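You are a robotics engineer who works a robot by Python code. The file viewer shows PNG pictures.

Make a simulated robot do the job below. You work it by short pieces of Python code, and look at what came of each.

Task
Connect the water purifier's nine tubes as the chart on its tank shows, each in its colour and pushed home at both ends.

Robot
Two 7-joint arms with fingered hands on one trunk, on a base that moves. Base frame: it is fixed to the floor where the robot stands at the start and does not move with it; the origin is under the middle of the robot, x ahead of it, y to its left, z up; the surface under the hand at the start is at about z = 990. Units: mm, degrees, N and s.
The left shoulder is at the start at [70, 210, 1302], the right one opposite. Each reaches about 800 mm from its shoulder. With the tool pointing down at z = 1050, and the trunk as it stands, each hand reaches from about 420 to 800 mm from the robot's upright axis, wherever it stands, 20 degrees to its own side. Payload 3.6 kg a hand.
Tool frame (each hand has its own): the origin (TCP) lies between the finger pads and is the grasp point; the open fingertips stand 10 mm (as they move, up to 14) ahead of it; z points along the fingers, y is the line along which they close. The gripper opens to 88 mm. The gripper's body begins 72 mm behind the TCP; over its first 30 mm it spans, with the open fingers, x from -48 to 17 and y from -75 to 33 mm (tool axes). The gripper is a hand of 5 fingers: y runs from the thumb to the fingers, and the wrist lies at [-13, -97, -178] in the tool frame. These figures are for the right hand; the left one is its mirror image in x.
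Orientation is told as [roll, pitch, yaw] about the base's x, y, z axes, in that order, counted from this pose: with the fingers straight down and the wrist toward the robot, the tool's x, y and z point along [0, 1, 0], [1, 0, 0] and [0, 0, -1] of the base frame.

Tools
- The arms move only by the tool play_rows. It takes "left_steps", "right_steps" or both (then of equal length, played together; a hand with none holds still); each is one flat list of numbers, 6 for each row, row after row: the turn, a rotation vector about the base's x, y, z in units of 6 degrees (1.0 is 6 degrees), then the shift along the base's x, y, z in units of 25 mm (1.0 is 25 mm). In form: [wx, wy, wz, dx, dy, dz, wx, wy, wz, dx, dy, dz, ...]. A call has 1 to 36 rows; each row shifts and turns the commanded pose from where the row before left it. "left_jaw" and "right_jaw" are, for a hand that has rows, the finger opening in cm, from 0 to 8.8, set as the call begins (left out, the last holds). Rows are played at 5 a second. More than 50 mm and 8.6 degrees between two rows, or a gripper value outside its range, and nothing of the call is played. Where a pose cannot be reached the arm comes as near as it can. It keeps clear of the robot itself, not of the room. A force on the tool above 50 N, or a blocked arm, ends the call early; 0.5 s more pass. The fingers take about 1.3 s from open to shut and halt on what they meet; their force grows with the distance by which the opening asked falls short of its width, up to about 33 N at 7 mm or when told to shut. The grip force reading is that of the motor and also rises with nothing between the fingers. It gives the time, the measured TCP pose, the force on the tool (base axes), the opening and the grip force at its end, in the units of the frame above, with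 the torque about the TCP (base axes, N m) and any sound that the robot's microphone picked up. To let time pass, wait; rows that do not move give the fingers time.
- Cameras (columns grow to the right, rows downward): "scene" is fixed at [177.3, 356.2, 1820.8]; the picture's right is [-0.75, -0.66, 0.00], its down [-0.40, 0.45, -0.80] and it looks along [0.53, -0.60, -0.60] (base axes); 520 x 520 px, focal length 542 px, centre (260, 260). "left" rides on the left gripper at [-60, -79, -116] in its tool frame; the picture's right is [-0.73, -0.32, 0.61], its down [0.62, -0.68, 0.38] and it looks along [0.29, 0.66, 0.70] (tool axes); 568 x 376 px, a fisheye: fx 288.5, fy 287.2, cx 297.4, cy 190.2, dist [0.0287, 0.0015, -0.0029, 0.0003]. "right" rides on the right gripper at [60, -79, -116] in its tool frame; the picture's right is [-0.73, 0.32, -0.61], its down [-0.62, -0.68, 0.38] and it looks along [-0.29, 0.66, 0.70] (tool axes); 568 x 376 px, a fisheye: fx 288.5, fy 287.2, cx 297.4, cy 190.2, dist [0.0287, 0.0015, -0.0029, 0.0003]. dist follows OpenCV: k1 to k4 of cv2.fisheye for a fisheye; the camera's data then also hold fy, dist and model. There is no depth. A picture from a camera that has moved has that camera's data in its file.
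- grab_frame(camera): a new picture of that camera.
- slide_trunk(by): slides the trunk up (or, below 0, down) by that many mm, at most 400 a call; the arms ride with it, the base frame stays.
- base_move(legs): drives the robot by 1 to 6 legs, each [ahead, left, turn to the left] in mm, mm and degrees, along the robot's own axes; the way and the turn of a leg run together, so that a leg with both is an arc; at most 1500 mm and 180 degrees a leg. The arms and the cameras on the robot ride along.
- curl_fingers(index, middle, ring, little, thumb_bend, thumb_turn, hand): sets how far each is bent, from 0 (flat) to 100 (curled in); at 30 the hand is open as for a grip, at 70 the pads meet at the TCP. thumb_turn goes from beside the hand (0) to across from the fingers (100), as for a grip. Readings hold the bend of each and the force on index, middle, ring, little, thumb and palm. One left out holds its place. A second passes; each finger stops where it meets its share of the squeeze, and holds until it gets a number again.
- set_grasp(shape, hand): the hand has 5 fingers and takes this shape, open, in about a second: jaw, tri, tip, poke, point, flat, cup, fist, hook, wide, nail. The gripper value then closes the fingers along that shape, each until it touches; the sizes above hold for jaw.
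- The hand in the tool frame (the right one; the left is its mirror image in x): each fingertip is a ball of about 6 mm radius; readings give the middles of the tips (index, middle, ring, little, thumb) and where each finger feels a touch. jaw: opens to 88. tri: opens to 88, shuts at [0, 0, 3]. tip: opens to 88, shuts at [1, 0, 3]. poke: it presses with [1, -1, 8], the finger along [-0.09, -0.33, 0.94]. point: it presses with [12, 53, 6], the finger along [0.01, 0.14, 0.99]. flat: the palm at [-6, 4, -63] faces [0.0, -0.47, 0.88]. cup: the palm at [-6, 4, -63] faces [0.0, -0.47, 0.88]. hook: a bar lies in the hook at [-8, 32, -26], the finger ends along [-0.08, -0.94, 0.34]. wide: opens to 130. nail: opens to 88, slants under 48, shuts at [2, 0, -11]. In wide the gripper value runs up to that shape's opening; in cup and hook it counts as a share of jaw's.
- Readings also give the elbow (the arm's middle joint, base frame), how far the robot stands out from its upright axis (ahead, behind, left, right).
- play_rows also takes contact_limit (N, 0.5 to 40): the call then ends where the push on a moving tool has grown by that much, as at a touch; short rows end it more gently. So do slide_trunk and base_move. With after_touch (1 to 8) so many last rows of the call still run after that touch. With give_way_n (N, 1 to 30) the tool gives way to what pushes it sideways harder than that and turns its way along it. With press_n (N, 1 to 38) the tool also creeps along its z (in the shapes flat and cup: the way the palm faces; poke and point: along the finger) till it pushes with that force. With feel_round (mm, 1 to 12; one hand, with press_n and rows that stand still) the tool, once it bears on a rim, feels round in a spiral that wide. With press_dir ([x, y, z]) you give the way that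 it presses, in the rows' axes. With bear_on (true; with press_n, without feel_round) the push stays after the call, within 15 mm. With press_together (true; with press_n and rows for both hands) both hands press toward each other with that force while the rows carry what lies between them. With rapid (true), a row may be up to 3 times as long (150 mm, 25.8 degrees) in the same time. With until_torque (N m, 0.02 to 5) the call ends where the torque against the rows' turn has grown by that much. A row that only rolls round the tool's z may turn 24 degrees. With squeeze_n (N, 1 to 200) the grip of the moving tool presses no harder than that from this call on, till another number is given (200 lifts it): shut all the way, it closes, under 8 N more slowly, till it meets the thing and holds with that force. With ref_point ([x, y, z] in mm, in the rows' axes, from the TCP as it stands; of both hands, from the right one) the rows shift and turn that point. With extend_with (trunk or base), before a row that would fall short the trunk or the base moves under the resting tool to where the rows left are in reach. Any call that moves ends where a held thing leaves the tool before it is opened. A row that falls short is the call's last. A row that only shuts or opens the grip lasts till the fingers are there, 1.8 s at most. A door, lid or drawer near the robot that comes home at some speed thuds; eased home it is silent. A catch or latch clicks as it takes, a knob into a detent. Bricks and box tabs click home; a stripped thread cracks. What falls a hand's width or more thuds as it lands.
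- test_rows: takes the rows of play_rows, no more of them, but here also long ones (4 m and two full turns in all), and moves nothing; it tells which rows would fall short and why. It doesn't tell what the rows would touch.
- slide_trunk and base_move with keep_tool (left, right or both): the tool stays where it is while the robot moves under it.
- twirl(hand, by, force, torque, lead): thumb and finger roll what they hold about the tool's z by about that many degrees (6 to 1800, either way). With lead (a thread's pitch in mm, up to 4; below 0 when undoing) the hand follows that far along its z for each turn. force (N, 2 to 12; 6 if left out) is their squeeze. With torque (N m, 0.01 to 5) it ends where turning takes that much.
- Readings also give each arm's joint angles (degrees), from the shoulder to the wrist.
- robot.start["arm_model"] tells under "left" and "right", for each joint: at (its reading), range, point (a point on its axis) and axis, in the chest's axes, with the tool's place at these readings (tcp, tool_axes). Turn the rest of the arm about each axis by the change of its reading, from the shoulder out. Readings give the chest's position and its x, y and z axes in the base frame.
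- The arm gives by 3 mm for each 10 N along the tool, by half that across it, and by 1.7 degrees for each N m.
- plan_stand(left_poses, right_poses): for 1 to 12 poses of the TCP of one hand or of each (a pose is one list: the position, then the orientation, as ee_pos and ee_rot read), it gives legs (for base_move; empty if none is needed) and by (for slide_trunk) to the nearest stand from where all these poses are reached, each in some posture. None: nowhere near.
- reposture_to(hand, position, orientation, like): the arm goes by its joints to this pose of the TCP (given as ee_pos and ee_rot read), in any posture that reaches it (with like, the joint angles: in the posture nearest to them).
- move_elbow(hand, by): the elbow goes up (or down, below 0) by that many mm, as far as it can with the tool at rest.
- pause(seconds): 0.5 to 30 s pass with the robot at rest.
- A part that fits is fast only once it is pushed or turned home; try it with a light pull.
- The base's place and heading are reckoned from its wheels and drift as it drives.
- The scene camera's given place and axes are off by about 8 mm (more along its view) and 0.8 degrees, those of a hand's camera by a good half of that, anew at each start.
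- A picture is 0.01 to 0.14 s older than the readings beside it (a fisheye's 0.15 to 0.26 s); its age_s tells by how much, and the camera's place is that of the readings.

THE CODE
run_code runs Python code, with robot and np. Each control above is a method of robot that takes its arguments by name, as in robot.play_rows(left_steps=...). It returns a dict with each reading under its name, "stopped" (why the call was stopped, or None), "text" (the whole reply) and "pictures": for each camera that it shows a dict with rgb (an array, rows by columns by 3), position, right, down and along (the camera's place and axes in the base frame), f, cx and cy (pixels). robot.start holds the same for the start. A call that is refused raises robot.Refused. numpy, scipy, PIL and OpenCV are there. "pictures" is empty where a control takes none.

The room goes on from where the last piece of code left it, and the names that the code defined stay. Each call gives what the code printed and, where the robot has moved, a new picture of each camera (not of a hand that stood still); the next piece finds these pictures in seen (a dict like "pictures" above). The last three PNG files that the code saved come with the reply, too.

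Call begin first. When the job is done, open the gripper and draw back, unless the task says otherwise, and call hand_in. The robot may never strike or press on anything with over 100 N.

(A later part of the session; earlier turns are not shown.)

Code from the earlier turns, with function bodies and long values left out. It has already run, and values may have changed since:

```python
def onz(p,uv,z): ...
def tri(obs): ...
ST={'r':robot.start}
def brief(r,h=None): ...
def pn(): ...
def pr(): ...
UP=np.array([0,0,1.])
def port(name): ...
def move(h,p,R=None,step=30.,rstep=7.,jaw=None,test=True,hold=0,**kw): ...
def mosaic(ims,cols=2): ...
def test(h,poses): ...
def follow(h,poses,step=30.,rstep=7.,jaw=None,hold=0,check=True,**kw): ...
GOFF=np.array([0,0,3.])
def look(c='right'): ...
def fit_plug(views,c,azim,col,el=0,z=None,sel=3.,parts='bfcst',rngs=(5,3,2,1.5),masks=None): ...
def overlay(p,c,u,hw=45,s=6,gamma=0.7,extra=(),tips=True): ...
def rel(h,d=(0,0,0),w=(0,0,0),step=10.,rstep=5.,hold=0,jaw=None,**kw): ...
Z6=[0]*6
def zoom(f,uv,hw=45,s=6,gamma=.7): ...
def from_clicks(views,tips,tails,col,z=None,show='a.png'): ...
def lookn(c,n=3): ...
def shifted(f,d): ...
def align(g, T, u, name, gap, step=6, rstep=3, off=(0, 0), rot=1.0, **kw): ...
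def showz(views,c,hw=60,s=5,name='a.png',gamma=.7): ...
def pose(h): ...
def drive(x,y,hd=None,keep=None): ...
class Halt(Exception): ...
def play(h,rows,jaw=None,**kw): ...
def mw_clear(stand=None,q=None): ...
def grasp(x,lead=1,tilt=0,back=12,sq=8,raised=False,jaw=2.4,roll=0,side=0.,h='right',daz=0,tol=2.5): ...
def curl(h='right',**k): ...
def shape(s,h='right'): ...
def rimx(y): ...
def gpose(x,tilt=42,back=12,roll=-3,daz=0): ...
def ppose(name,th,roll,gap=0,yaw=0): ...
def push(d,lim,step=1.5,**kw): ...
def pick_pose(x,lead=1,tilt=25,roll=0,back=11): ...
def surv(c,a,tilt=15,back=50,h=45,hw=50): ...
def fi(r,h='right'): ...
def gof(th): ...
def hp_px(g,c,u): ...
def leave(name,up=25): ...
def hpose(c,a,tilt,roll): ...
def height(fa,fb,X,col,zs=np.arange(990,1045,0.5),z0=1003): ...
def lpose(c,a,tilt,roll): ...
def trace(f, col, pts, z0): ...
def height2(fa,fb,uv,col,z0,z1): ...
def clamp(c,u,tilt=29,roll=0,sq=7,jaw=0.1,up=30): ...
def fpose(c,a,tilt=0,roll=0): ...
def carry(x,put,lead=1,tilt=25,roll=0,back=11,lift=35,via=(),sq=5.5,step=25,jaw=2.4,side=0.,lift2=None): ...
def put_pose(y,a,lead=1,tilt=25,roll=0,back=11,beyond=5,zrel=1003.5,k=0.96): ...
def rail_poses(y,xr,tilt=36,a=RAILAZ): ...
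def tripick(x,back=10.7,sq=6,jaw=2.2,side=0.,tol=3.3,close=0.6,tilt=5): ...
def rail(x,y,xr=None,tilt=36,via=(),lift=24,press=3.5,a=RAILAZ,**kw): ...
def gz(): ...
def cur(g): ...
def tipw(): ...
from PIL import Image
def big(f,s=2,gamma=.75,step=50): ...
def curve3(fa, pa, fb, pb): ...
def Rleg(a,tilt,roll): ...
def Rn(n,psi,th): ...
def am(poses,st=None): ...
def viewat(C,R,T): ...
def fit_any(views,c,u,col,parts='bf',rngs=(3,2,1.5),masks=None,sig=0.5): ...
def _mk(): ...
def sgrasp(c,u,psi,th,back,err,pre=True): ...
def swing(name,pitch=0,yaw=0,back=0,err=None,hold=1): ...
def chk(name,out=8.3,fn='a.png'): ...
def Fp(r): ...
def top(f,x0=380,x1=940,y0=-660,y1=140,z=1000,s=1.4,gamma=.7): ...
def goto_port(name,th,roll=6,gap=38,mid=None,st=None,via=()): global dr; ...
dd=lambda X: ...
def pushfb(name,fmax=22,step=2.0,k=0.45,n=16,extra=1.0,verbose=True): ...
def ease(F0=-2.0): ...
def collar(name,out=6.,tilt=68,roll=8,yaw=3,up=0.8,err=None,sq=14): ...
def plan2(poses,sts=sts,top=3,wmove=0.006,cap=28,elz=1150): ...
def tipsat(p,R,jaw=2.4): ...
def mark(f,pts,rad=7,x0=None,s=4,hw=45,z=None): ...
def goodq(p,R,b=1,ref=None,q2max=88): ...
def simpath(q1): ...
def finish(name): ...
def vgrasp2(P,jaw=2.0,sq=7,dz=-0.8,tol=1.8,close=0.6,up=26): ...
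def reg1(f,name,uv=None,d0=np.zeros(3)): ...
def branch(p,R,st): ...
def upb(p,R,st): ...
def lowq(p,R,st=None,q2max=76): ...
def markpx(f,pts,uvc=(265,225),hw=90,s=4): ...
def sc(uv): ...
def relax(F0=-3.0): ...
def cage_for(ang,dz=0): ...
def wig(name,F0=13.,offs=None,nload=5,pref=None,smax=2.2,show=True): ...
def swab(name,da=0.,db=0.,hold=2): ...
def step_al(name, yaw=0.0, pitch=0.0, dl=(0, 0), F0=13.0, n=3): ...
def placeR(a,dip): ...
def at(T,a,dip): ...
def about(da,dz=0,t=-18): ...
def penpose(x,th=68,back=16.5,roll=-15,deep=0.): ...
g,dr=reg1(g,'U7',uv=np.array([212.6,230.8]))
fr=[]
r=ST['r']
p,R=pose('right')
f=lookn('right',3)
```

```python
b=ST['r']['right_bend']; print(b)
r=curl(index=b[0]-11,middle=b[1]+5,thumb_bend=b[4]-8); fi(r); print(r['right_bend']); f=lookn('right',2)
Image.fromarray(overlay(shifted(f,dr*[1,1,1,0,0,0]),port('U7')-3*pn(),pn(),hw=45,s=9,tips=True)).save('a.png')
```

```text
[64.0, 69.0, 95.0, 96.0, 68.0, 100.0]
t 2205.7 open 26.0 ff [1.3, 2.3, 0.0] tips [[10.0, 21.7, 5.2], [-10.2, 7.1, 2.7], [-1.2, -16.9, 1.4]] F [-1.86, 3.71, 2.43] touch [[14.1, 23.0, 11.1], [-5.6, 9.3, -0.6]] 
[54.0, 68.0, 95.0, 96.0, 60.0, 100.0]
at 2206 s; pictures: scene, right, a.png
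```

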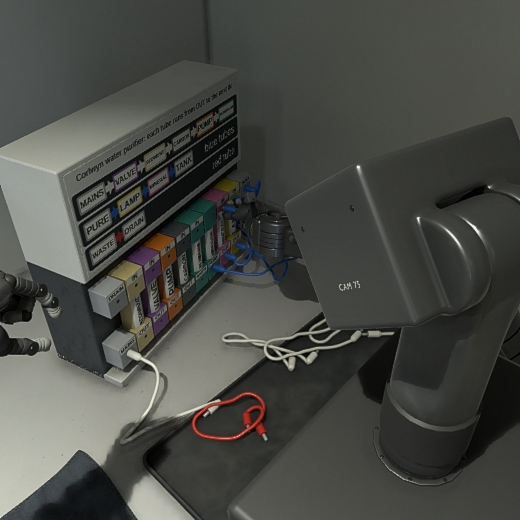

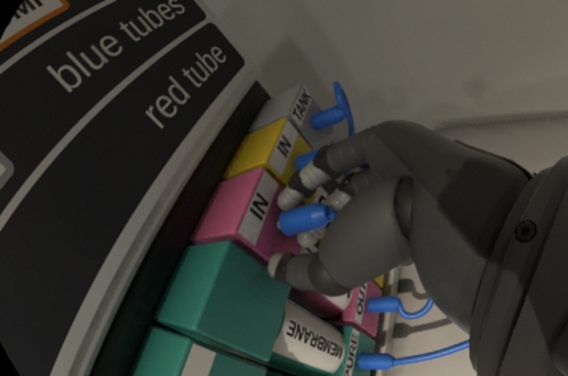

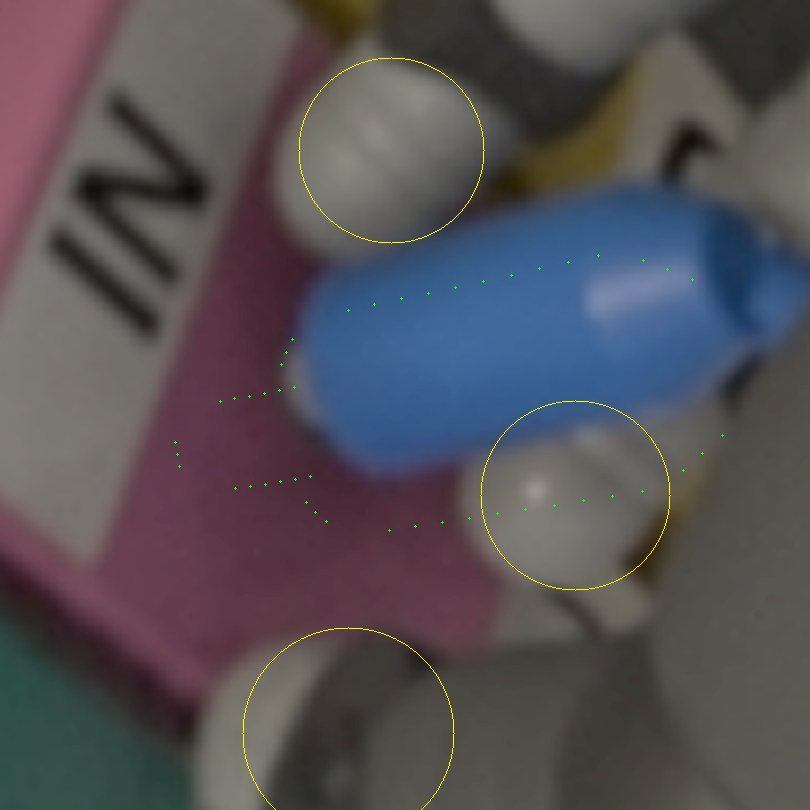

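```python
r=rel('right',-UP*7.5-pr()*1.0,step=2,hold=2); fi(r); f0=look()
r=rel('right',-pn()*5,step=3,hold=1); r=play('right',[Z6]*5,jaw=3.0,squeeze_n=200); fi(r); f=lookn('right',2)
Image.fromarray(mosaic([overlay(shifted(v,dr*[1,1,1,0,0,0]),port('U7')-3*pn(),pn(),hw=45,s=7,tips=True) for v in (f0,f)],2)).save('a.png'); brief(r,'right')
```

```text
t 2207.6 open 29.5 ff [1.4, 0.0, 0.0] tips [[9.8, 25.5, 5.6], [-9.8, 5.5, 4.4], [-0.9, -17.9, 2.2]] F [-1.54, -0.41, 1.75] touch [[14.0, 26.9, 10.4]] 
t 2209.9 open 29.9 ff [0.2, 0.0, 0.0] tips [[8.2, 21.7, 4.2], [-7.9, 21.4, 3.9], [-0.1, -21.6, 1.8]] F [-0.03, -0.05, 1.03] touch [] 
right pos [871.4, -379.9, 1183.7] rot [74.0, 6.2, -80.4] F [-0.7, 0.4, 0.7] open 29.9 grip 0.1 q [42.3, 53.0, -44.3, 80.8, -3.2, -44.4, 158.0] elbow [394.1, -364.4, 1245.9]
stopped None base [187.2, 84.7, -1.9] out [719.0, 267.0, 560.0, 517.0] chest [190.7, 84.1, 1379.3]
at 2210 s; pictures: scene, right, a.png
```

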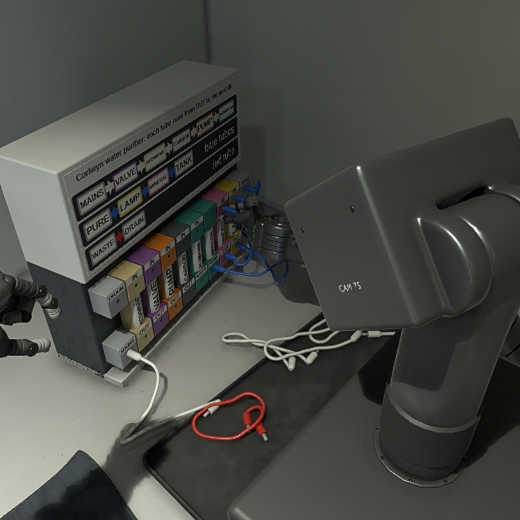

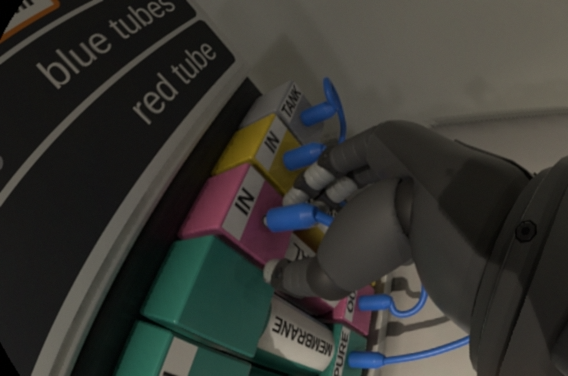

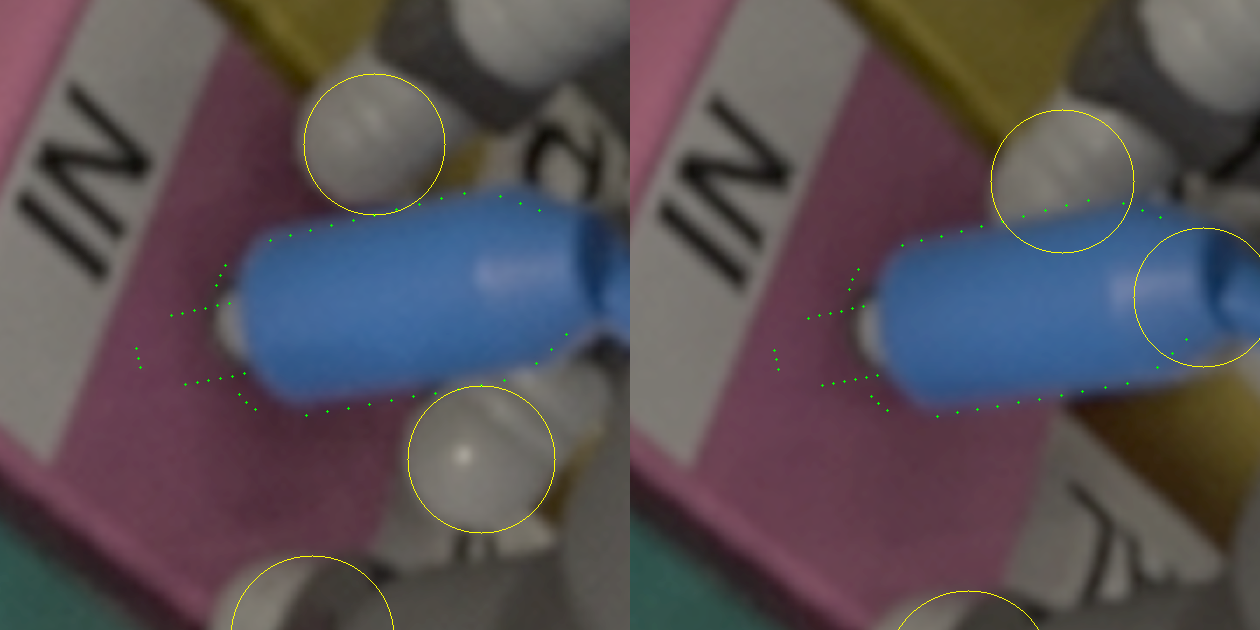

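```python
p,R=collar('U7',out=5.2,tilt=70)
r=move('right',p-UP*2,R,step=5,hold=1,test=False,jaw=2.6); r=move('right',p,R,step=3,hold=2,test=False); f0=look()
r=play('right',[Z6]*7,jaw=0,squeeze_n=14); fi(r); f=look(); print(Fp(r))
Image.fromarray(mosaic([overlay(shifted(v,dr*[1,1,1,0,0,0]),port('U7')-5.2*pn(),pn(),hw=45,s=7,tips=True) for v in (f0,f)],2)).save('a.png')
```

```text
t 2214.5 open 0.0 ff [4.6, 3.5, 2.8] tips [[7.5, 1.9, 3.3], [-7.3, 7.9, 3.7], [-0.1, -7.5, 2.2]] F [-1.06, -1.6, 0.5] touch [[5.0, 1.4, 6.9], [-3.3, 5.1, 9.8], [0.8, -3.4, 4.5]] 
[-1.3  1.4  0.5]
at 2215 s; pictures: scene, right, a.png
```

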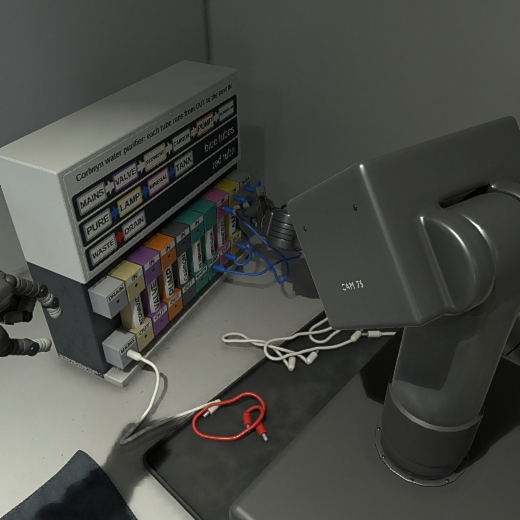

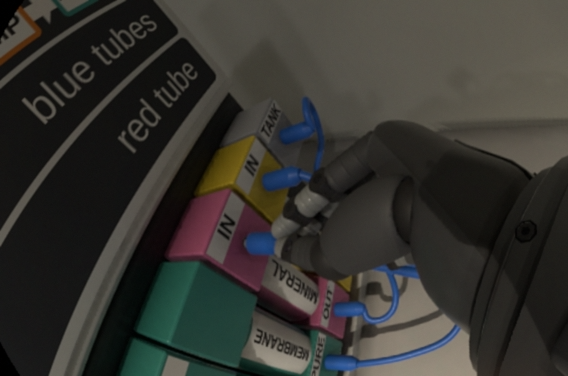

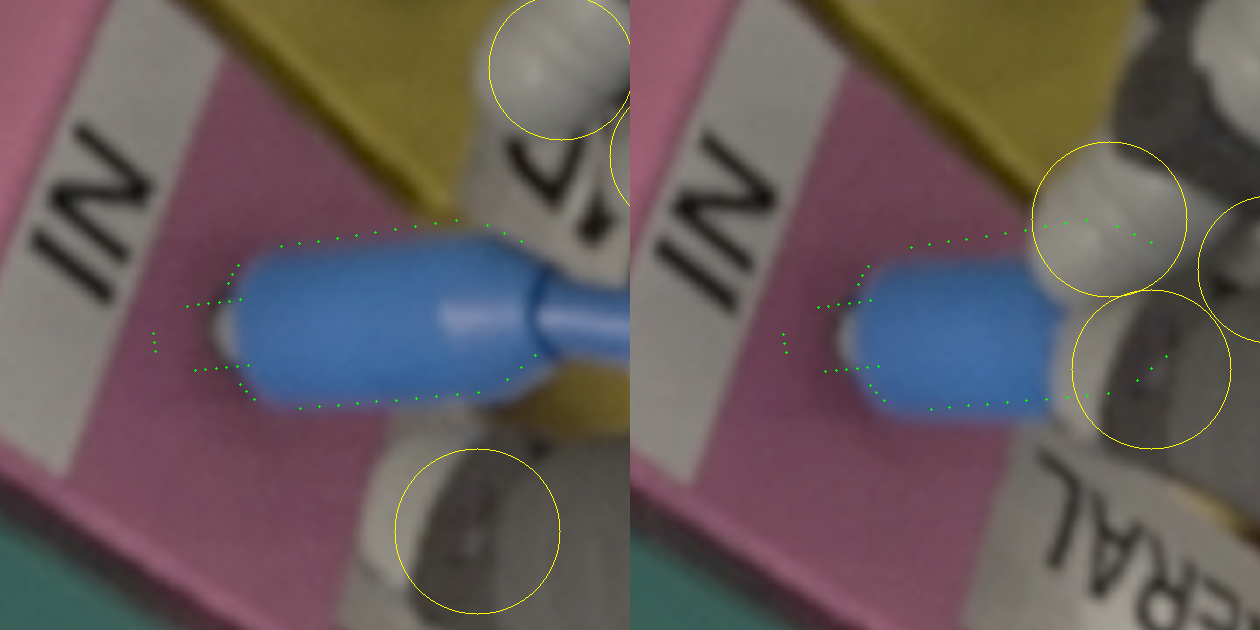

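```python
ok=pushfb('U7')
if ok: g=finish('U7')
else: g=chk('U7',out=4)
```

```text
HEARD snap
([0.1, 0.7, 0.9], [-3.8, 0.9, 0.4])
([1.5, 1.1, 1.3], [-5.6, 0.8, 0.2])
([2.9, 1.6, 1.5], [-8.3, 0.8, -0.3])
([4.4, 2.0, 1.6], [-11.1, 1.2, 0.2])
([6.3, 2.6, 1.8], [-9.7, 0.5, 0.2])
t 2219.8 open 0.4 ff [2.3, 5.5, 6.6] tips [[7.5, 1.9, 3.3], [-7.1, 7.9, 4.2], [-0.1, -7.5, 2.2]] F [-9.45, -2.35, 0.24] touch [[4.5, -0.2, 6.2], [-4.2, 4.9, 9.1], [-0.9, -4.0, 3.2]] 
SEATED U7
final [-10.1   0.9   0.2]
final [-12.4   0.7   0.7]
final [-15.2   0.5   0.3]
final [-16.9  -0.1   0.4]
eased [-1.1  1.6  1.9]
register: too few 0
at 2231 s; pictures: scene, right, b.png
```

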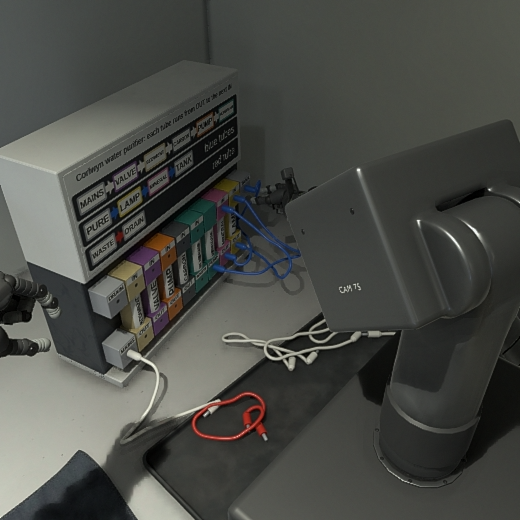

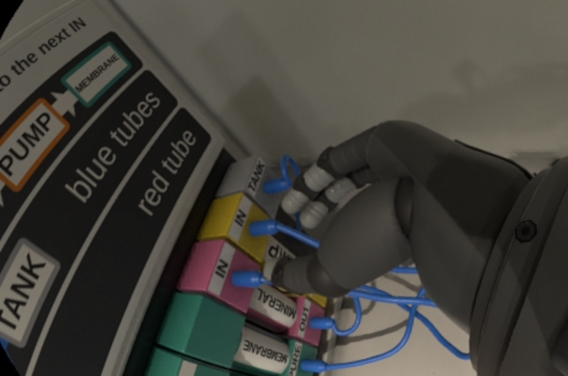

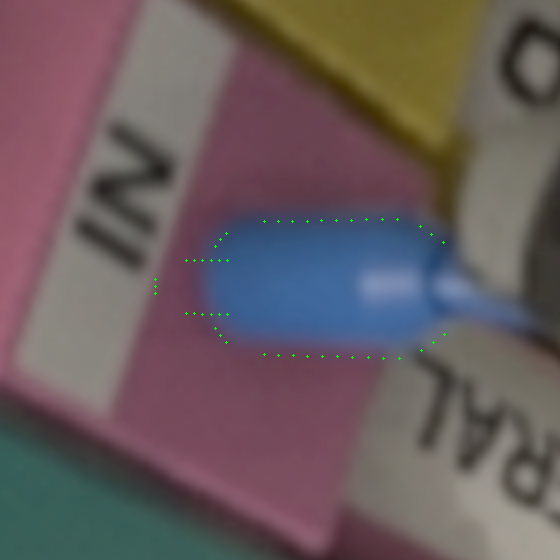

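```python
r=follow('right',[hpose([760,-330,1220],30,45,0),hpose([640,-230,1170],90,15,0)],hold=2); f1=lookn('right',2); brief(r,'right')
r=follow('right',[hpose([640,-130,1090],120,15,0)],hold=2); f2=lookn('right',2)
Image.fromarray(top(f1,x0=420,x1=900,y0=-420,y1=140,z=1000,s=1.9)).save('a.png'); Image.fromarray(big(f2)).save('b.png')
```

```text
right pos [620.4, -249.5, 1172.5] rot [15.1, -0.4, -1.8] F [-0.3, -0.8, -0.3] open 26.1 grip 0.0 q [32.5, 92.5, -43.1, 126.3, 70.0, -42.4, 47.8] elbow [261.6, -436.9, 1392.8]
stopped None base [187.2, 84.7, -1.9] out [494.0, 267.0, 561.0, 584.0] chest [191.0, 84.2, 1388.2]
at 2236 s; pictures: scene, right, a.png, b.png
```

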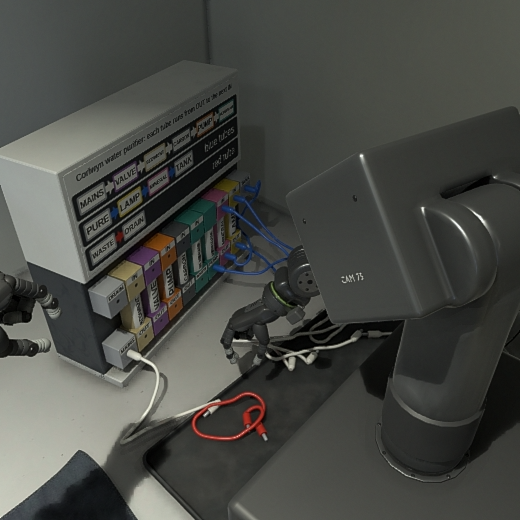

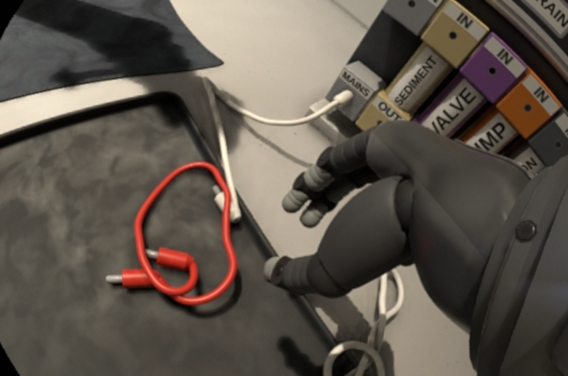

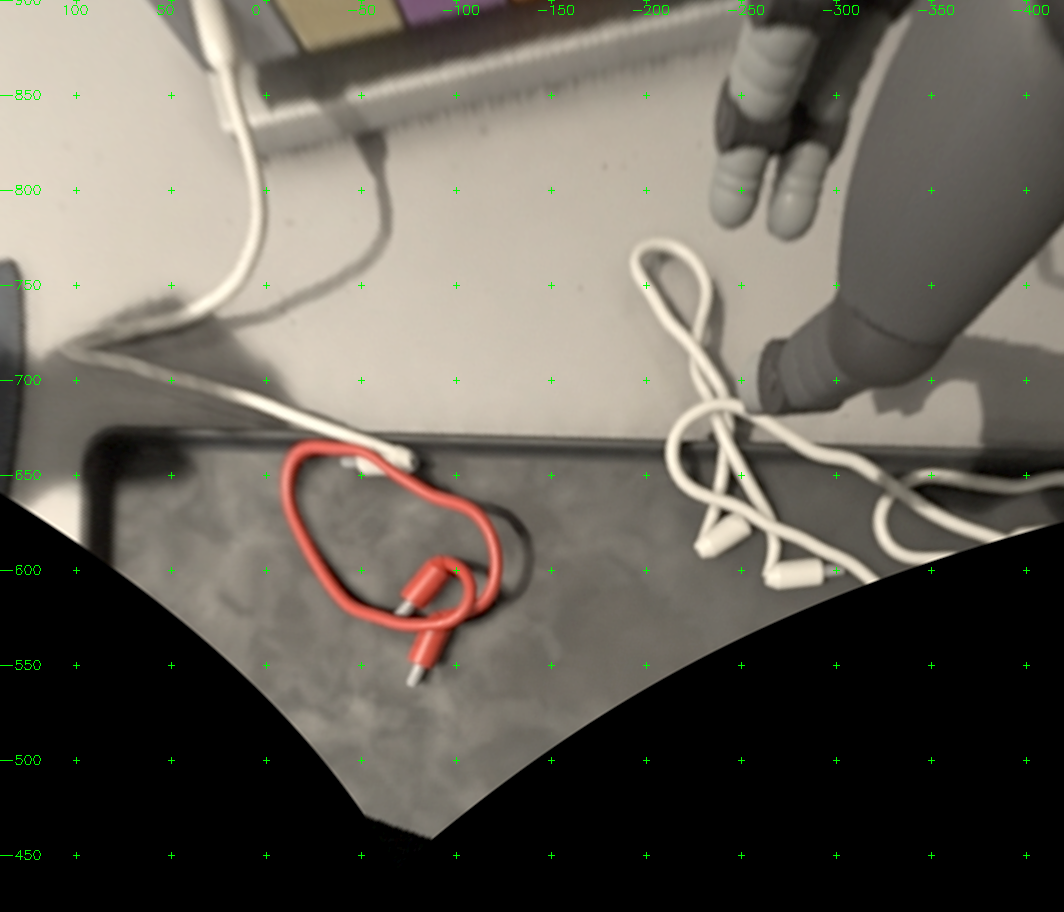

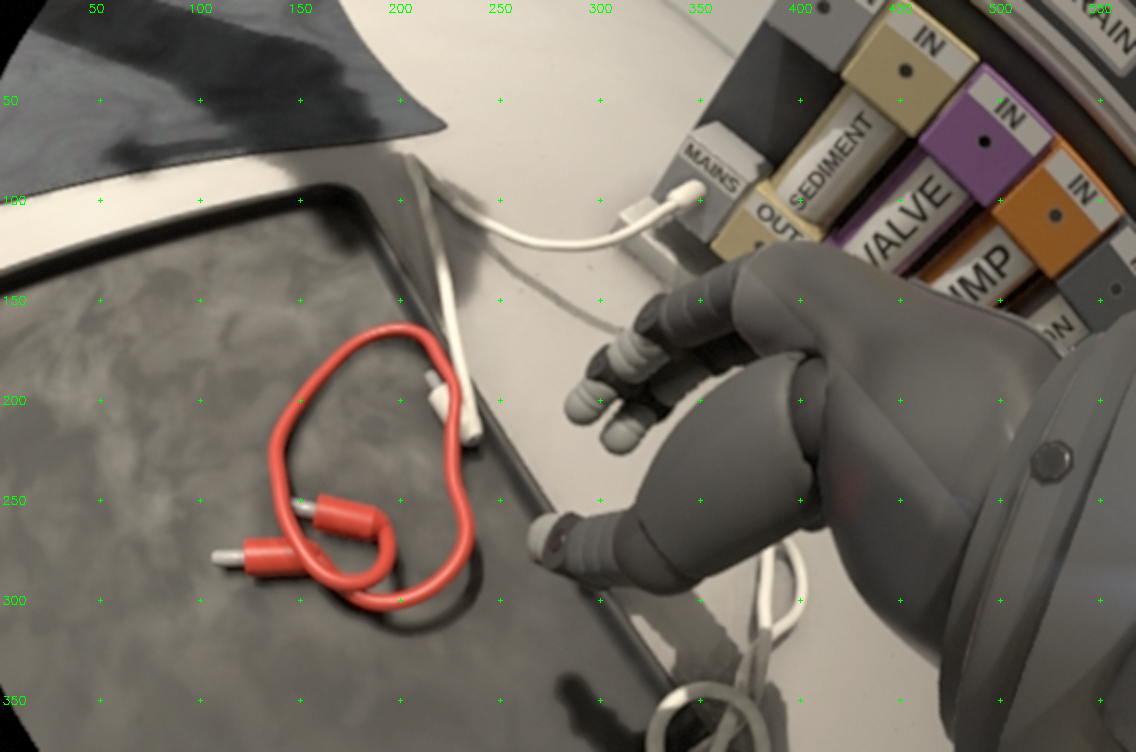

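```python
xb=np.array([585,-77,1002,140,0.])
poses=[pick_pose(xb,1,15,0,10),put_pose(-150,5,1,20,0,10),gpose(np.array([700,-148,998,5,-25.]),52,16,0)]
s=plan2(poses,top=3)
s=plan2(poses+[ppose('L5',55,6,38),ppose('L5',55,6,-5),collar('L5',6,err=(0,0,0))],top=4)
s=plan2(poses[1:]+[ppose('L5',55,6,38),ppose('L5',55,6,-5),collar('L5',6,err=(0,0,0))],top=4)
```

```text
stand [-60. 160.  15.] margin 23 now -1 [[61, 49, -82, 38, 133, -58, -64], [74, 39, -113, 46, 51, -58, 145]]
stand [  0. 200.   0.] margin 22 now -1 [[68, 38, -93, 40, 135, -57, -65], [78, 27, -121, 50, 52, -57, 147]]
stand [ 80. 300.   0.] margin 21 now -1 [[61, 58, -87, 55, 135, -59, -70], [72, 52, -107, 73, 35, -59, 147]]
stand [160. 300.  15.] margin 14 now -1 [[-39, 66, 21, 85, 115, -61, -63], [15, 49, 7, 46, 20, -13, 110]]
stand [200. 320.   0.] margin 13 now -1 [[38, 79, -70, 83, 132, -50, -70], [33, 42, -16, 43, 18, -12, 112]]
stand [140. 280.  15.] margin 12 now -1 [[-38, 78, 8, 85, 130, -49, -67], [20, 48, 2, 45, 11, -14, 119]]
stand [180. 300.  15.] margin 12 now -1 [[93, 98, -135, 89, 147, -44, -81], [7, 49, 12, 54, 17, -15, 114]]
stand [180. 340.  15.] margin 17 now -1 [[-26, 84, -11, 98, 29, -62, 144], [15, 55, -1, 39, 48, -6, 92]]
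stand [180. 320.  15.] margin 15 now -1 [[-8, 85, -31, 100, 29, -64, 148], [10, 49, 13, 47, 31, -12, 97]]
stand [200. 340.  15.] margin 15 now -1 [[-51, 83, 12, 102, 27, -62, 146], [5, 56, 6, 48, 31, -8, 110]]
stand [200. 320.  15.] margin 15 now -1 [[-42, 85, 3, 104, 27, -65, 150], [3, 49, 18, 55, 27, -14, 103]]
at 2236 s; pictures: none, as the robot has not moved
```

```python
brief(ST['r'],'left')
for st_ in ((160,300,15,1388),(200,320,0,1388),(100,240,10,1388),(140,280,15,1388)): print(st_,mw_clear(np.array(st_,float)))
am(poses+[ppose('L5',55,6,38),ppose('L5',55,6,-5),collar('L5',6,err=(0,0,0))],st=(150,290,12,1388))
```

```text
left pos [589.5, 182.9, 1440.1] rot [-17.1, -33.4, -66.1] F [0.2, -0.3, 0.0] open 18.8 grip 0.0 q [86.2, 69.3, -57.4, 120.3, 135.6, -49.4, -14.6] elbow [406.7, 565.2, 1395.2]
stopped None base [187.2, 84.7, -1.9] out [498.0, 267.0, 561.0, 565.0] chest [190.9, 84.3, 1388.2]
(160, 300, 15, 1388) 196.53389063278033
(200, 320, 0, 1388) 185.2044913812643
(100, 240, 10, 1388) 254.9241482137505
(140, 280, 15, 1388) 212.7894943067704
[ 593.  -84. 1005.] (38, [52, 88, -94, 84, -31, 43, 101], [353, -192, 1364]) (31, [-25, 80, -5, 84, 131, -50, -68], [326, -194, 1326])
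[ 691. -149. 1006.] (16, [83, -7, 125, 96, 144, 23, 154], [555, 175, 1337]) (19, [86, -4, 128, 96, -31, -20, -35], [559, 165, 1351])
[ 684. -149. 1007.] (12, [27, -11, 63, 100, 150, 58, -140], [402, 166, 1123]) (17, [85, -4, 130, 100, -13, -28, -47], [558, 165, 1344])
[ 841. -272. 1060.] (15, [24, 57, -17, 48, -149, 22, -73], [407, -125, 1239]) (46, [24, 57, -17, 48, 31, -22, 107], [407, -125, 1239])
[ 883. -263. 1060.] (23, [45, 49, -29, 25, -137, 16, -92], [470, -82, 1256]) (23, [45, 49, -29, 25, 43, -16, 88], [470, -82, 1256])
[ 854. -268. 1062.] (11, [62, 63, -111, 43, 153, 20, 55], [453, -124, 1303]) (41, [24, 49, -7, 43, 9, -13, 125], [414, -101, 1213])
at 2236 s; pictures: none, as the robot has not moved
```

```python
PL=[ppose('L5',55,6,38),ppose('L5',55,6,-5),collar('L5',6,err=(0,0,0))]
PS=[pick_pose(xb,1,15,0,10),put_pose(-160,165,1,10,0,10),gpose(np.array([632,-155,1002,165,-20.]),48,15,0)]
am(PS+PL); s=plan2(PS+PL,top=4)
for n in ('L4','L3','L2','L1'): print(n); s=plan2(PS[1:]+[ppose(n,55,6,38),ppose(n,55,6,-5),collar(n,6,err=(0,0,0))],top=2)
for n in ('U5','U4','U3','U2','U1','U0'): print(n); s=plan2(PS[2:]+[ppose(n,65,6,38),ppose(n,65,6,-5),collar(n,6,err=(0,0,0))],top=2)
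```

```text
[ 593.  -84. 1005.] (12, [4, 41, -19, 111, -113, 69, 160], [309, -315, 1154]) (33, [43, 64, -74, 111, 82, -36, -9], [378, -385, 1278])
[ 648. -156. 1009.] (36, [77, 58, -111, 88, -50, 45, 111], [442, -367, 1338]) (34, [77, 58, -111, 88, 130, -45, -69], [442, -367, 1338])
[ 647. -159. 1010.] (19, [82, 46, -125, 68, -25, 62, 102], [489, -326, 1342]) (16, [75, 49, -112, 68, 145, -65, -72], [476, -334, 1323])
[ 841. -272. 1060.] (1, [28, -14, 37, 86, 163, 43, -119], [427, -65, 1133]) (28, [18, 20, -5, 86, -11, -53, 111], [382, -226, 1124])
[ 883. -263. 1060.] (8, [37, -15, 43, 74, 156, 37, -119], [464, -61, 1162]) (33, [26, 12, 1, 74, -16, -48, 103], [425, -185, 1133])
[ 854. -268. 1062.] (8, [18, 20, -8, 81, 156, 43, -47], [380, -222, 1122]) (38, [18, 20, -8, 81, -24, -43, 133], [380, -222, 1122])
stand [200.  80.  15.] margin 18 now 15 [[-23, 70, -10, 121, 77, -36, -9], [-2, 40, -2, 94, -20, -50, 154]]
stand [140.  20.  15.] margin 18 now 15 [[27, 68, -58, 112, 74, -34, 3], [81, 53, -128, 82, 5, -63, -146]]
stand [160.  20.   0.] margin 17 now 15 [[59, 52, -91, 105, 77, -33, 5], [82, 31, -130, 73, 9, -60, -148]]
stand [196.  87.   0.] margin 15 now 15 [[43, 64, -74, 111, 82, -36, -9], [23, 35, -30, 81, -21, -49, 155]]
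L4
stand [196.  87.   0.] margin 15 now 15 [[64, 60, -92, 88, 119, -51, -64], [75, 44, -117, 86, -1, -66, -154]]
stand [180. 120.  15.] margin 15 now 15 [[50, 82, -83, 90, 131, -48, -77], [1, 40, -5, 93, -21, -51, 154]]
L3
stand [200. 140.  15.] margin 13 now 9 [[19, 84, -53, 92, 130, -50, -78], [-4, 41, -8, 101, -24, -58, 159]]
stand [140.  20.   0.] margin 12 now 9 [[70, 45, -97, 76, 122, -49, -61], [83, 18, -133, 72, 18, -68, -146]]
L2
stand [140.  60.   0.] margin 10 now 4 [[67, 48, -92, 74, 122, -54, -65], [84, 17, -134, 75, 19, -70, -144]]
stand [160. 100.   0.] margin 10 now 4 [[78, 53, -112, 76, 137, -49, -76], [86, 24, -136, 83, 15, -71, -142]]
L1
stand [140.  80.   0.] margin 7 now 0 [[78, 48, -111, 72, 138, -50, -75], [85, 13, -136, 76, 22, -73, -142]]
stand [80. 20. 15.] margin 7 now 0 [[73, 59, -104, 72, 136, -48, -70], [82, 23, -131, 71, 24, -74, -146]]
U5
stand [196.  87.   0.] margin 15 now 15 [[71, 50, -104, 68, 139, -66, -70], [25, 30, -12, 98, -9, -63, 127]]
stand [200.  80.   0.] margin 17 now 15 [[72, 50, -106, 71, 140, -64, -69], [25, 30, -13, 99, -10, -64, 128]]
U4
stand [200. 140.  15.] margin 15 now 11 [[70, 75, -110, 75, 147, -66, -81], [-2, 43, 12, 112, -3, -65, 134]]
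stand [180. 120.  15.] margin 14 now 11 [[72, 71, -112, 72, 149, -65, -80], [4, 44, 5, 109, -5, -67, 136]]
U3
stand [200. 160.  15.] margin 11 now 5 [[63, 76, -102, 71, 146, -69, -82], [-2, 44, 8, 116, -6, -70, 138]]
stand [200. 140.   0.] margin 10 now 5 [[78, 51, -119, 62, 151, -69, -81], [23, 31, -18, 106, -13, -71, 133]]
U2
stand [120.  20.   0.] margin 9 now 3 [[75, 28, -115, 42, 154, -71, -74], [102, 15, -134, 84, 35, -72, -152]]
stand [140.  60.   0.] margin 8 now 3 [[76, 35, -116, 49, 154, -70, -76], [104, 22, -136, 92, 31, -73, -150]]
U1
stand [140.  80.   0.] margin 5 now -1 [[75, 36, -114, 46, 152, -74, -77], [105, 18, -137, 93, 34, -76, -148]]
stand [160. 120.   0.] margin 5 now -1 [[74, 42, -113, 49, 150, -75, -80], [107, 25, -139, 101, 29, -76, -146]]
U0
stand [140. 100.   0.] margin 3 now -11 [[73, 36, -111, 42, 150, -77, -79], [106, 13, -137, 94, 37, -78, -145]]
stand [160. 140.   0.] margin 2 now -11 [[72, 42, -110, 45, 148, -78, -81], [108, 20, -139, 102, 33, -79, -143]]
at 2236 s; pictures: none, as the robot has not moved
```

```python
import inspect
f=lookn('right',2); Image.fromarray(big(f,2)).save('a.png')
s_=look('scene'); Image.fromarray(big(s_,2)).save('b.png')
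Image.fromarray(top(f,480,860,-420,140,1002,1.8)).save('c.png')
brief(ST['r'],'right')
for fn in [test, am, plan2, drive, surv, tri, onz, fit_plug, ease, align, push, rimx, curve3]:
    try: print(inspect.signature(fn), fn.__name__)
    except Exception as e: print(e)
```

```text
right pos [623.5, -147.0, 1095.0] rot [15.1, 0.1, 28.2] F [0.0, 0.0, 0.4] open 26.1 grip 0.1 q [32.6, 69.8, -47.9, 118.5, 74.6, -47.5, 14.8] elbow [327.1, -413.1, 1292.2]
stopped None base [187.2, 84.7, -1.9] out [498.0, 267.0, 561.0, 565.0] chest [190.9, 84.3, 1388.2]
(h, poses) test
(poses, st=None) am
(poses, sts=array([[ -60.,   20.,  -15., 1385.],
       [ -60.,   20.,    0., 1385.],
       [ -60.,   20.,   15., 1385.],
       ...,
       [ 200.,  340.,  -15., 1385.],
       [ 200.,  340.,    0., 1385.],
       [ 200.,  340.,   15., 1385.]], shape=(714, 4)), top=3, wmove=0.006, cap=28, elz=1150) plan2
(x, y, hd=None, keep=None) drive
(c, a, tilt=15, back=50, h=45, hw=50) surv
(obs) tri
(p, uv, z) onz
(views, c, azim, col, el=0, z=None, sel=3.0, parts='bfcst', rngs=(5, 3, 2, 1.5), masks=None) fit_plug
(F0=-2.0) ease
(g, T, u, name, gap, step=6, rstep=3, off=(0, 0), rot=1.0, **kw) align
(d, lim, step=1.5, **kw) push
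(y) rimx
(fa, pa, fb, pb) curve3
at 2236 s; pictures: a.png, b.png, c.png
```

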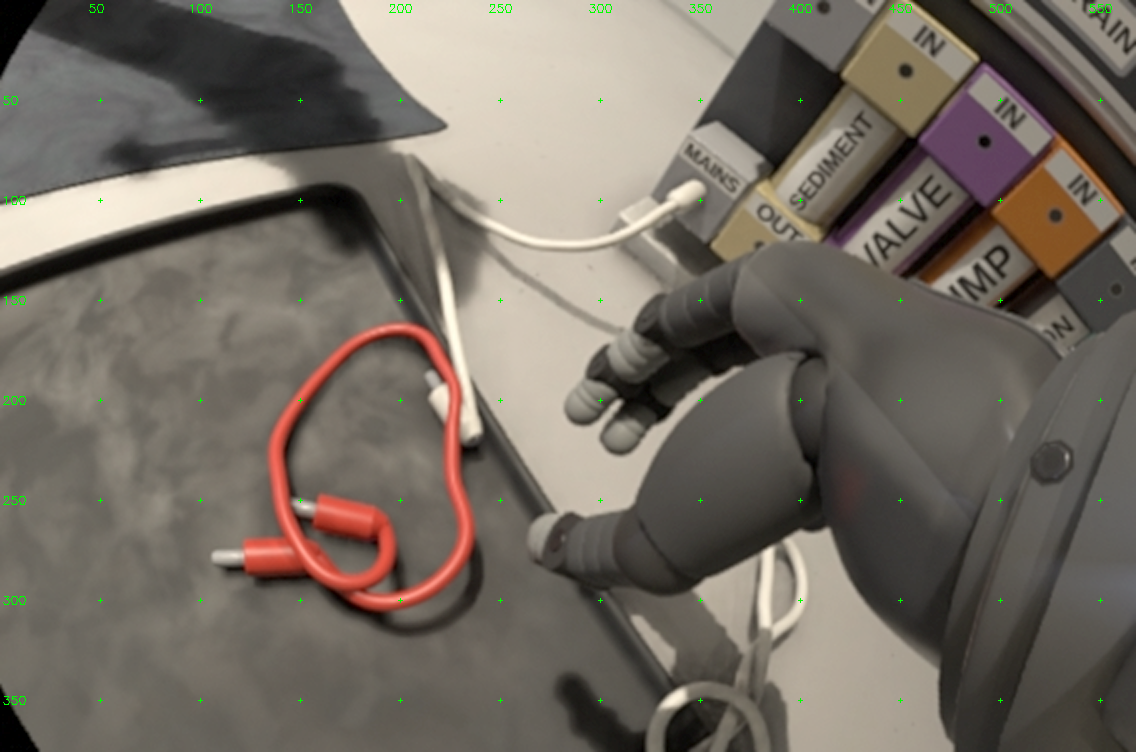

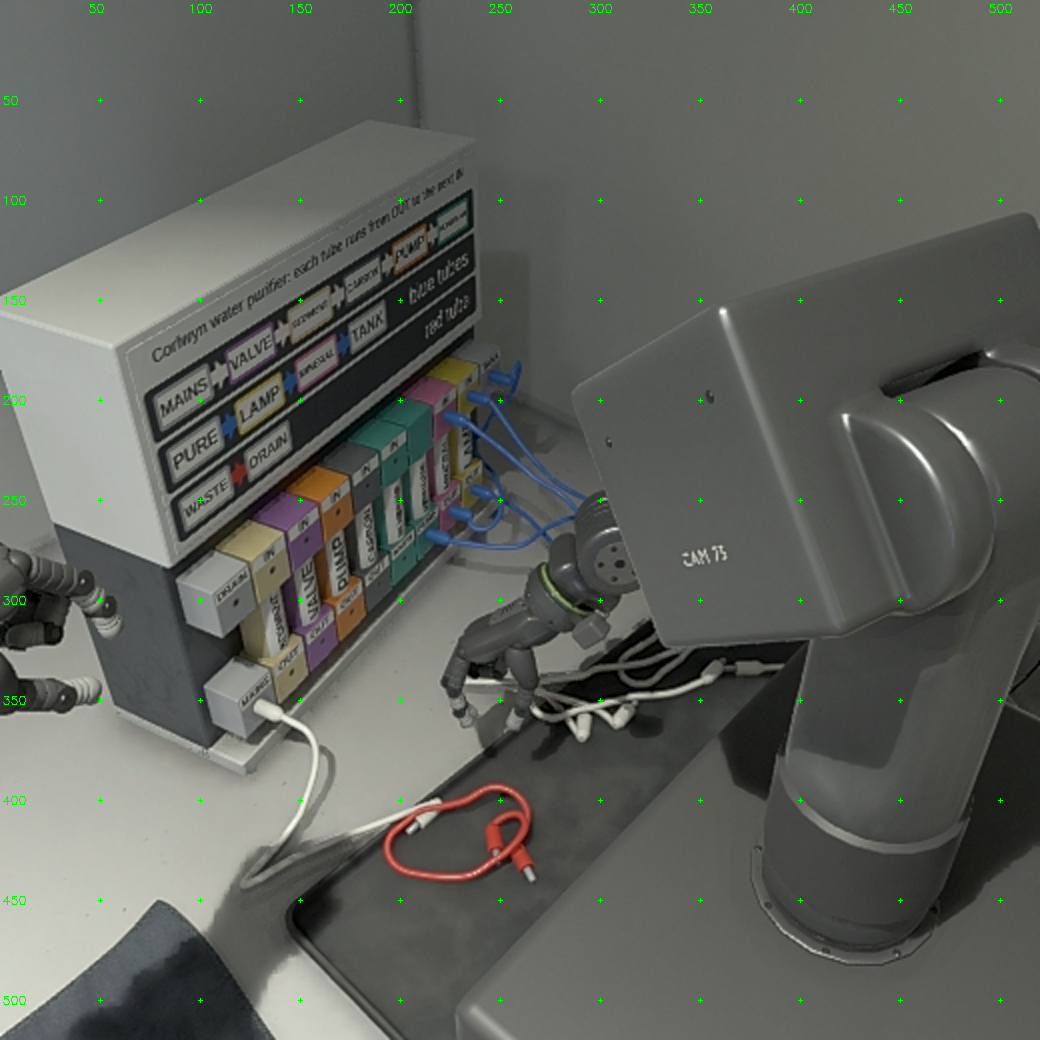

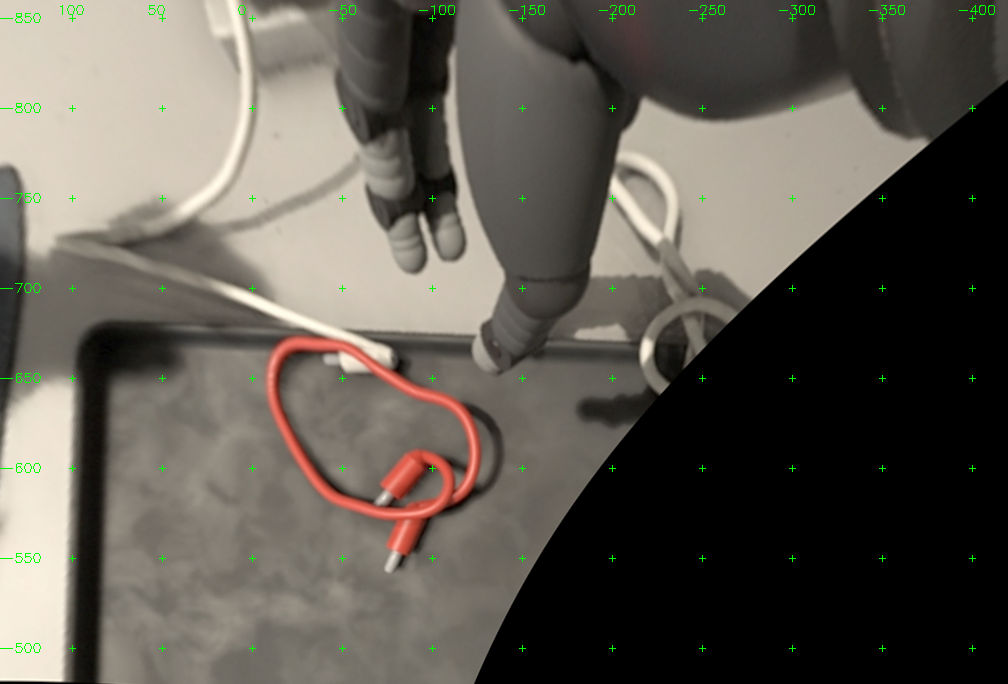

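```python
print(GOFF)
play('right',[Z6],squeeze_n=200); shape('tip'); play('right',[Z6]*2,jaw=2.4)
V=[]
for c_,a_,t_ in (((615,-105,1055),155,15),((590,-135,1055),100,10)):
    p,R=hpose(c_,a_,t_,0); r=follow('right',[(p,R)],hold=3); V.append(lookn('right',2))
brief(r,'right')
showz(V,np.array([580,-85,1002.]),hw=55,s=6)
```

```text
[0. 0. 3.]
right pos [574.1, -152.1, 1057.8] rot [10.1, 0.3, 7.8] F [-0.8, -0.3, 0.1] open 22.9 grip 0.1 q [17.0, 74.1, -46.6, 133.6, 33.7, -50.2, 59.3] elbow [288.9, -418.3, 1295.3]
stopped None base [187.2, 84.7, -1.9] out [458.0, 267.0, 561.0, 572.0] chest [191.2, 84.4, 1388.3]
at 2243 s; pictures: scene, right, a.png
```

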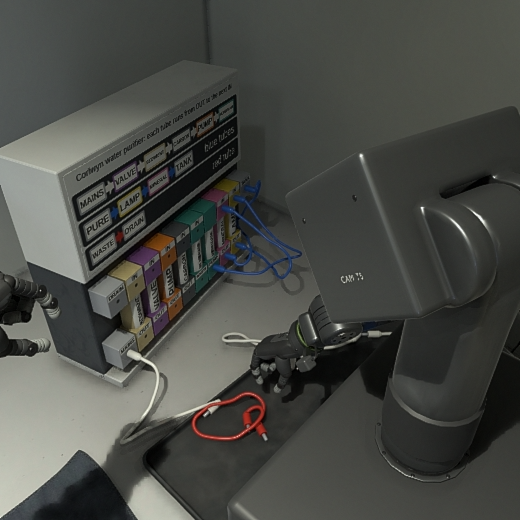

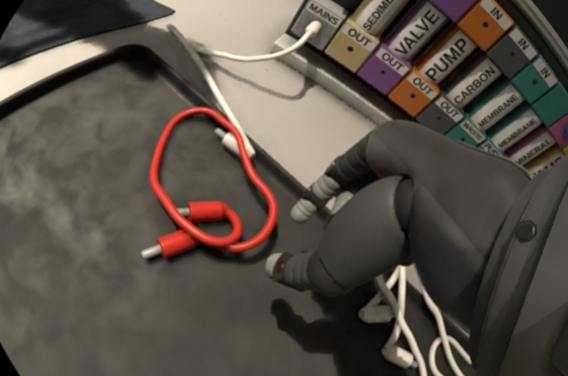

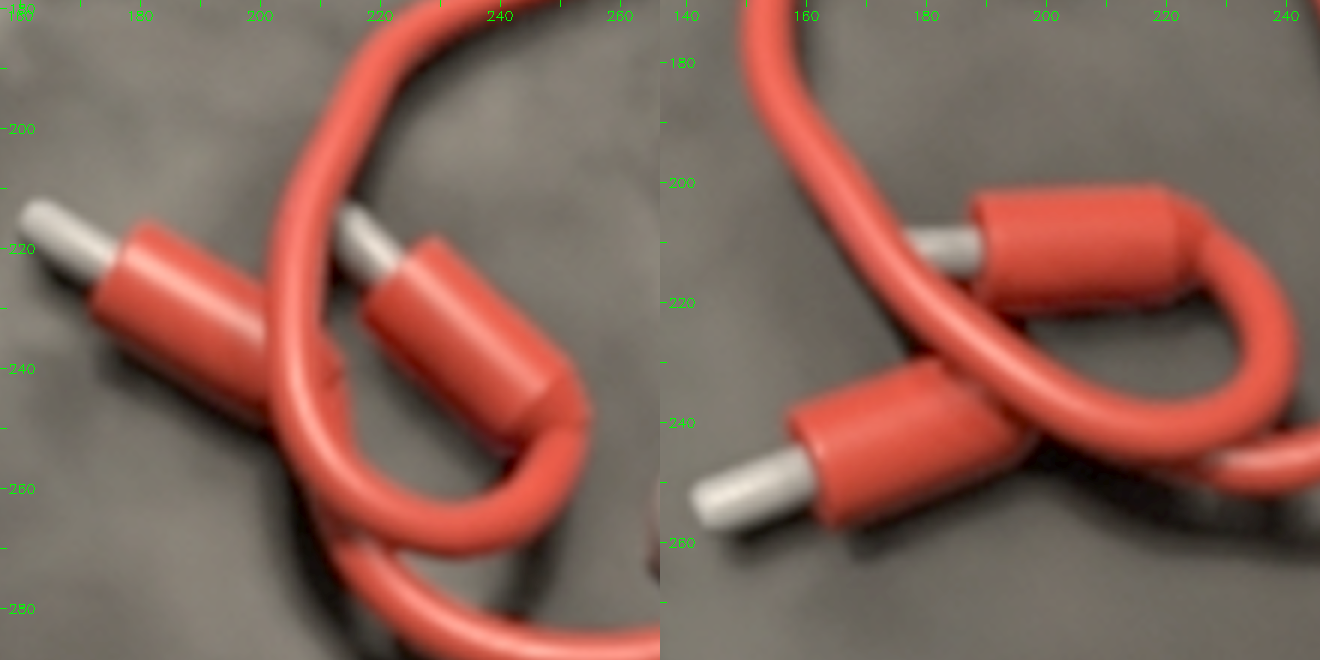

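```python
xa=from_clicks(V,[(161,214),(142,254)],[(211,245),(197,232)],'r',show='a.png')
xb=from_clicks(V,[(212,213),(173,212)],[(253,253),(228,210)],'r',show='b.png')
Image.fromarray(mosaic([top(v,520,690,-160,10,1002,3.5) for v in V],2)).save('c.png')
```

```text
len 40.8 plug [ 554.5  -80.3 1001.7  155.7   -2.6] [44, 44] 0.45
len 40.3 plug [587.8 -75.4 998.2 134.4  -9.9] [45, 44] 0.19
at 2243 s; pictures: a.png, b.png, c.png
```

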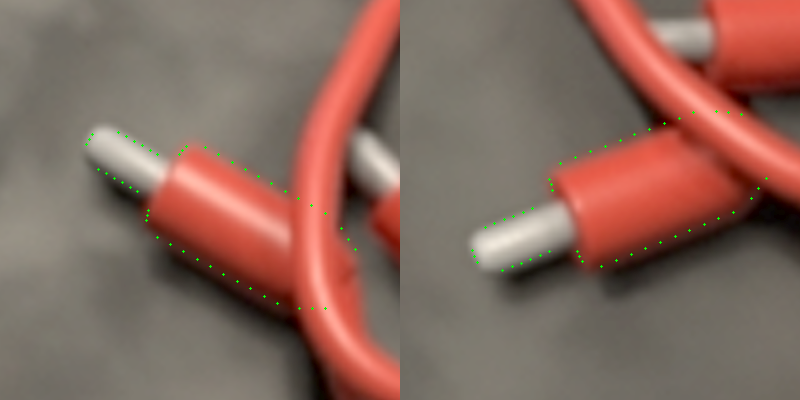

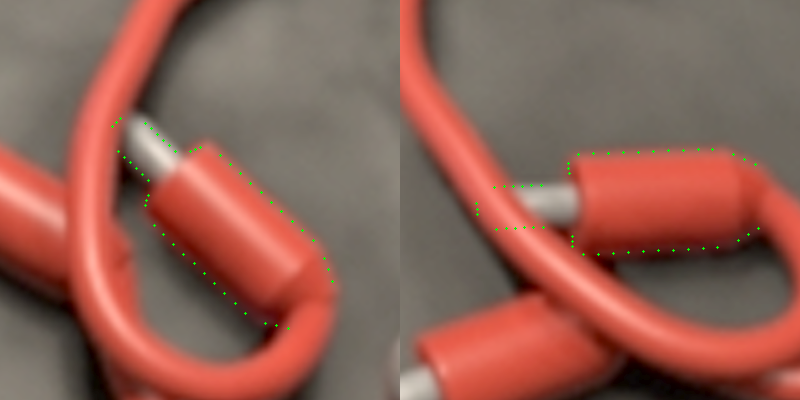

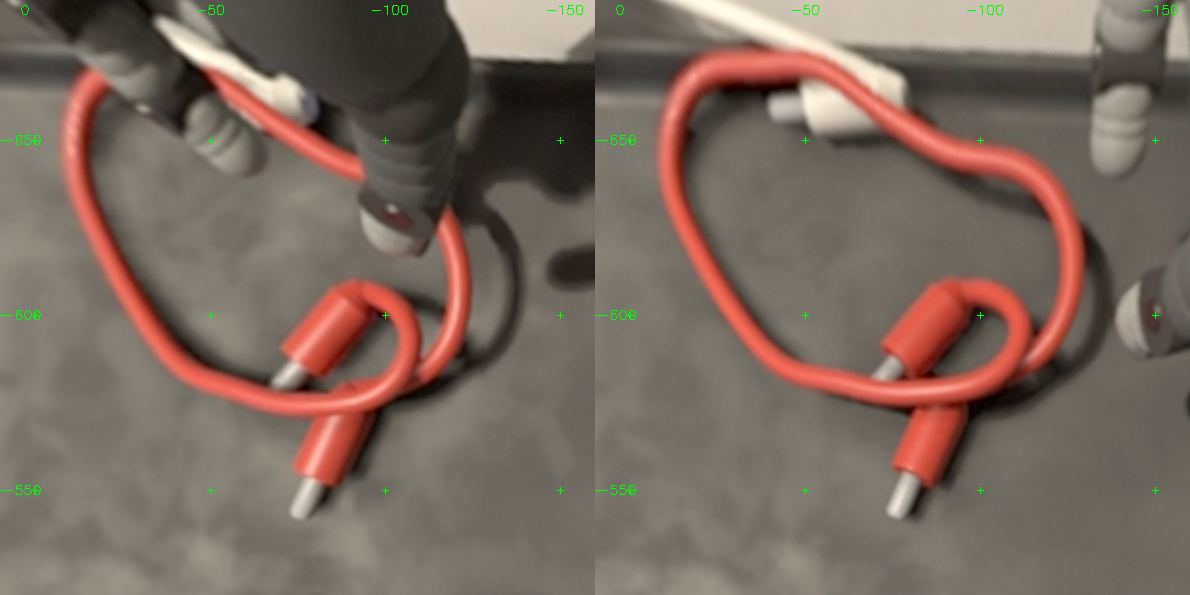

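```python
xb2=xb.copy(); xb2[2]=1002.5; xb2[4]=0
am([pick_pose(xb2,1,12,0,11), hpose((570,10,1005),75,12,0)])
try:
    r=grasp(xb2,lead=1,tilt=12,back=11,sq=5.5,jaw=2.1,side=-1.5,tol=3.5); f0=look()
    r=rel('right',(0,0,45),step=8,hold=2); fi(r)
except Halt as e: print('HALT',e); f0=look()
f1=look(); Image.fromarray(mosaic([big(f0,1.5),big(f1,1.5)],1)).save('a.png')
```

```text
[ 596.  -84. 1005.] (16, [88, 60, -131, 115, -122, 14, -149], [437, -375, 1364]) (29, [44, 65, -77, 115, 68, -33, 7], [376, -387, 1283])
[ 570.    9. 1008.] (4, [93, 19, -143, 129, -160, 76, -22], [561, -202, 1380]) (4, [93, 19, -143, 129, 20, -76, 158], [561, -202, 1380])
touch z 1014.5 want 1005.4 None
HALT touched too high
at 2246 s; pictures: scene, right, a.png
```

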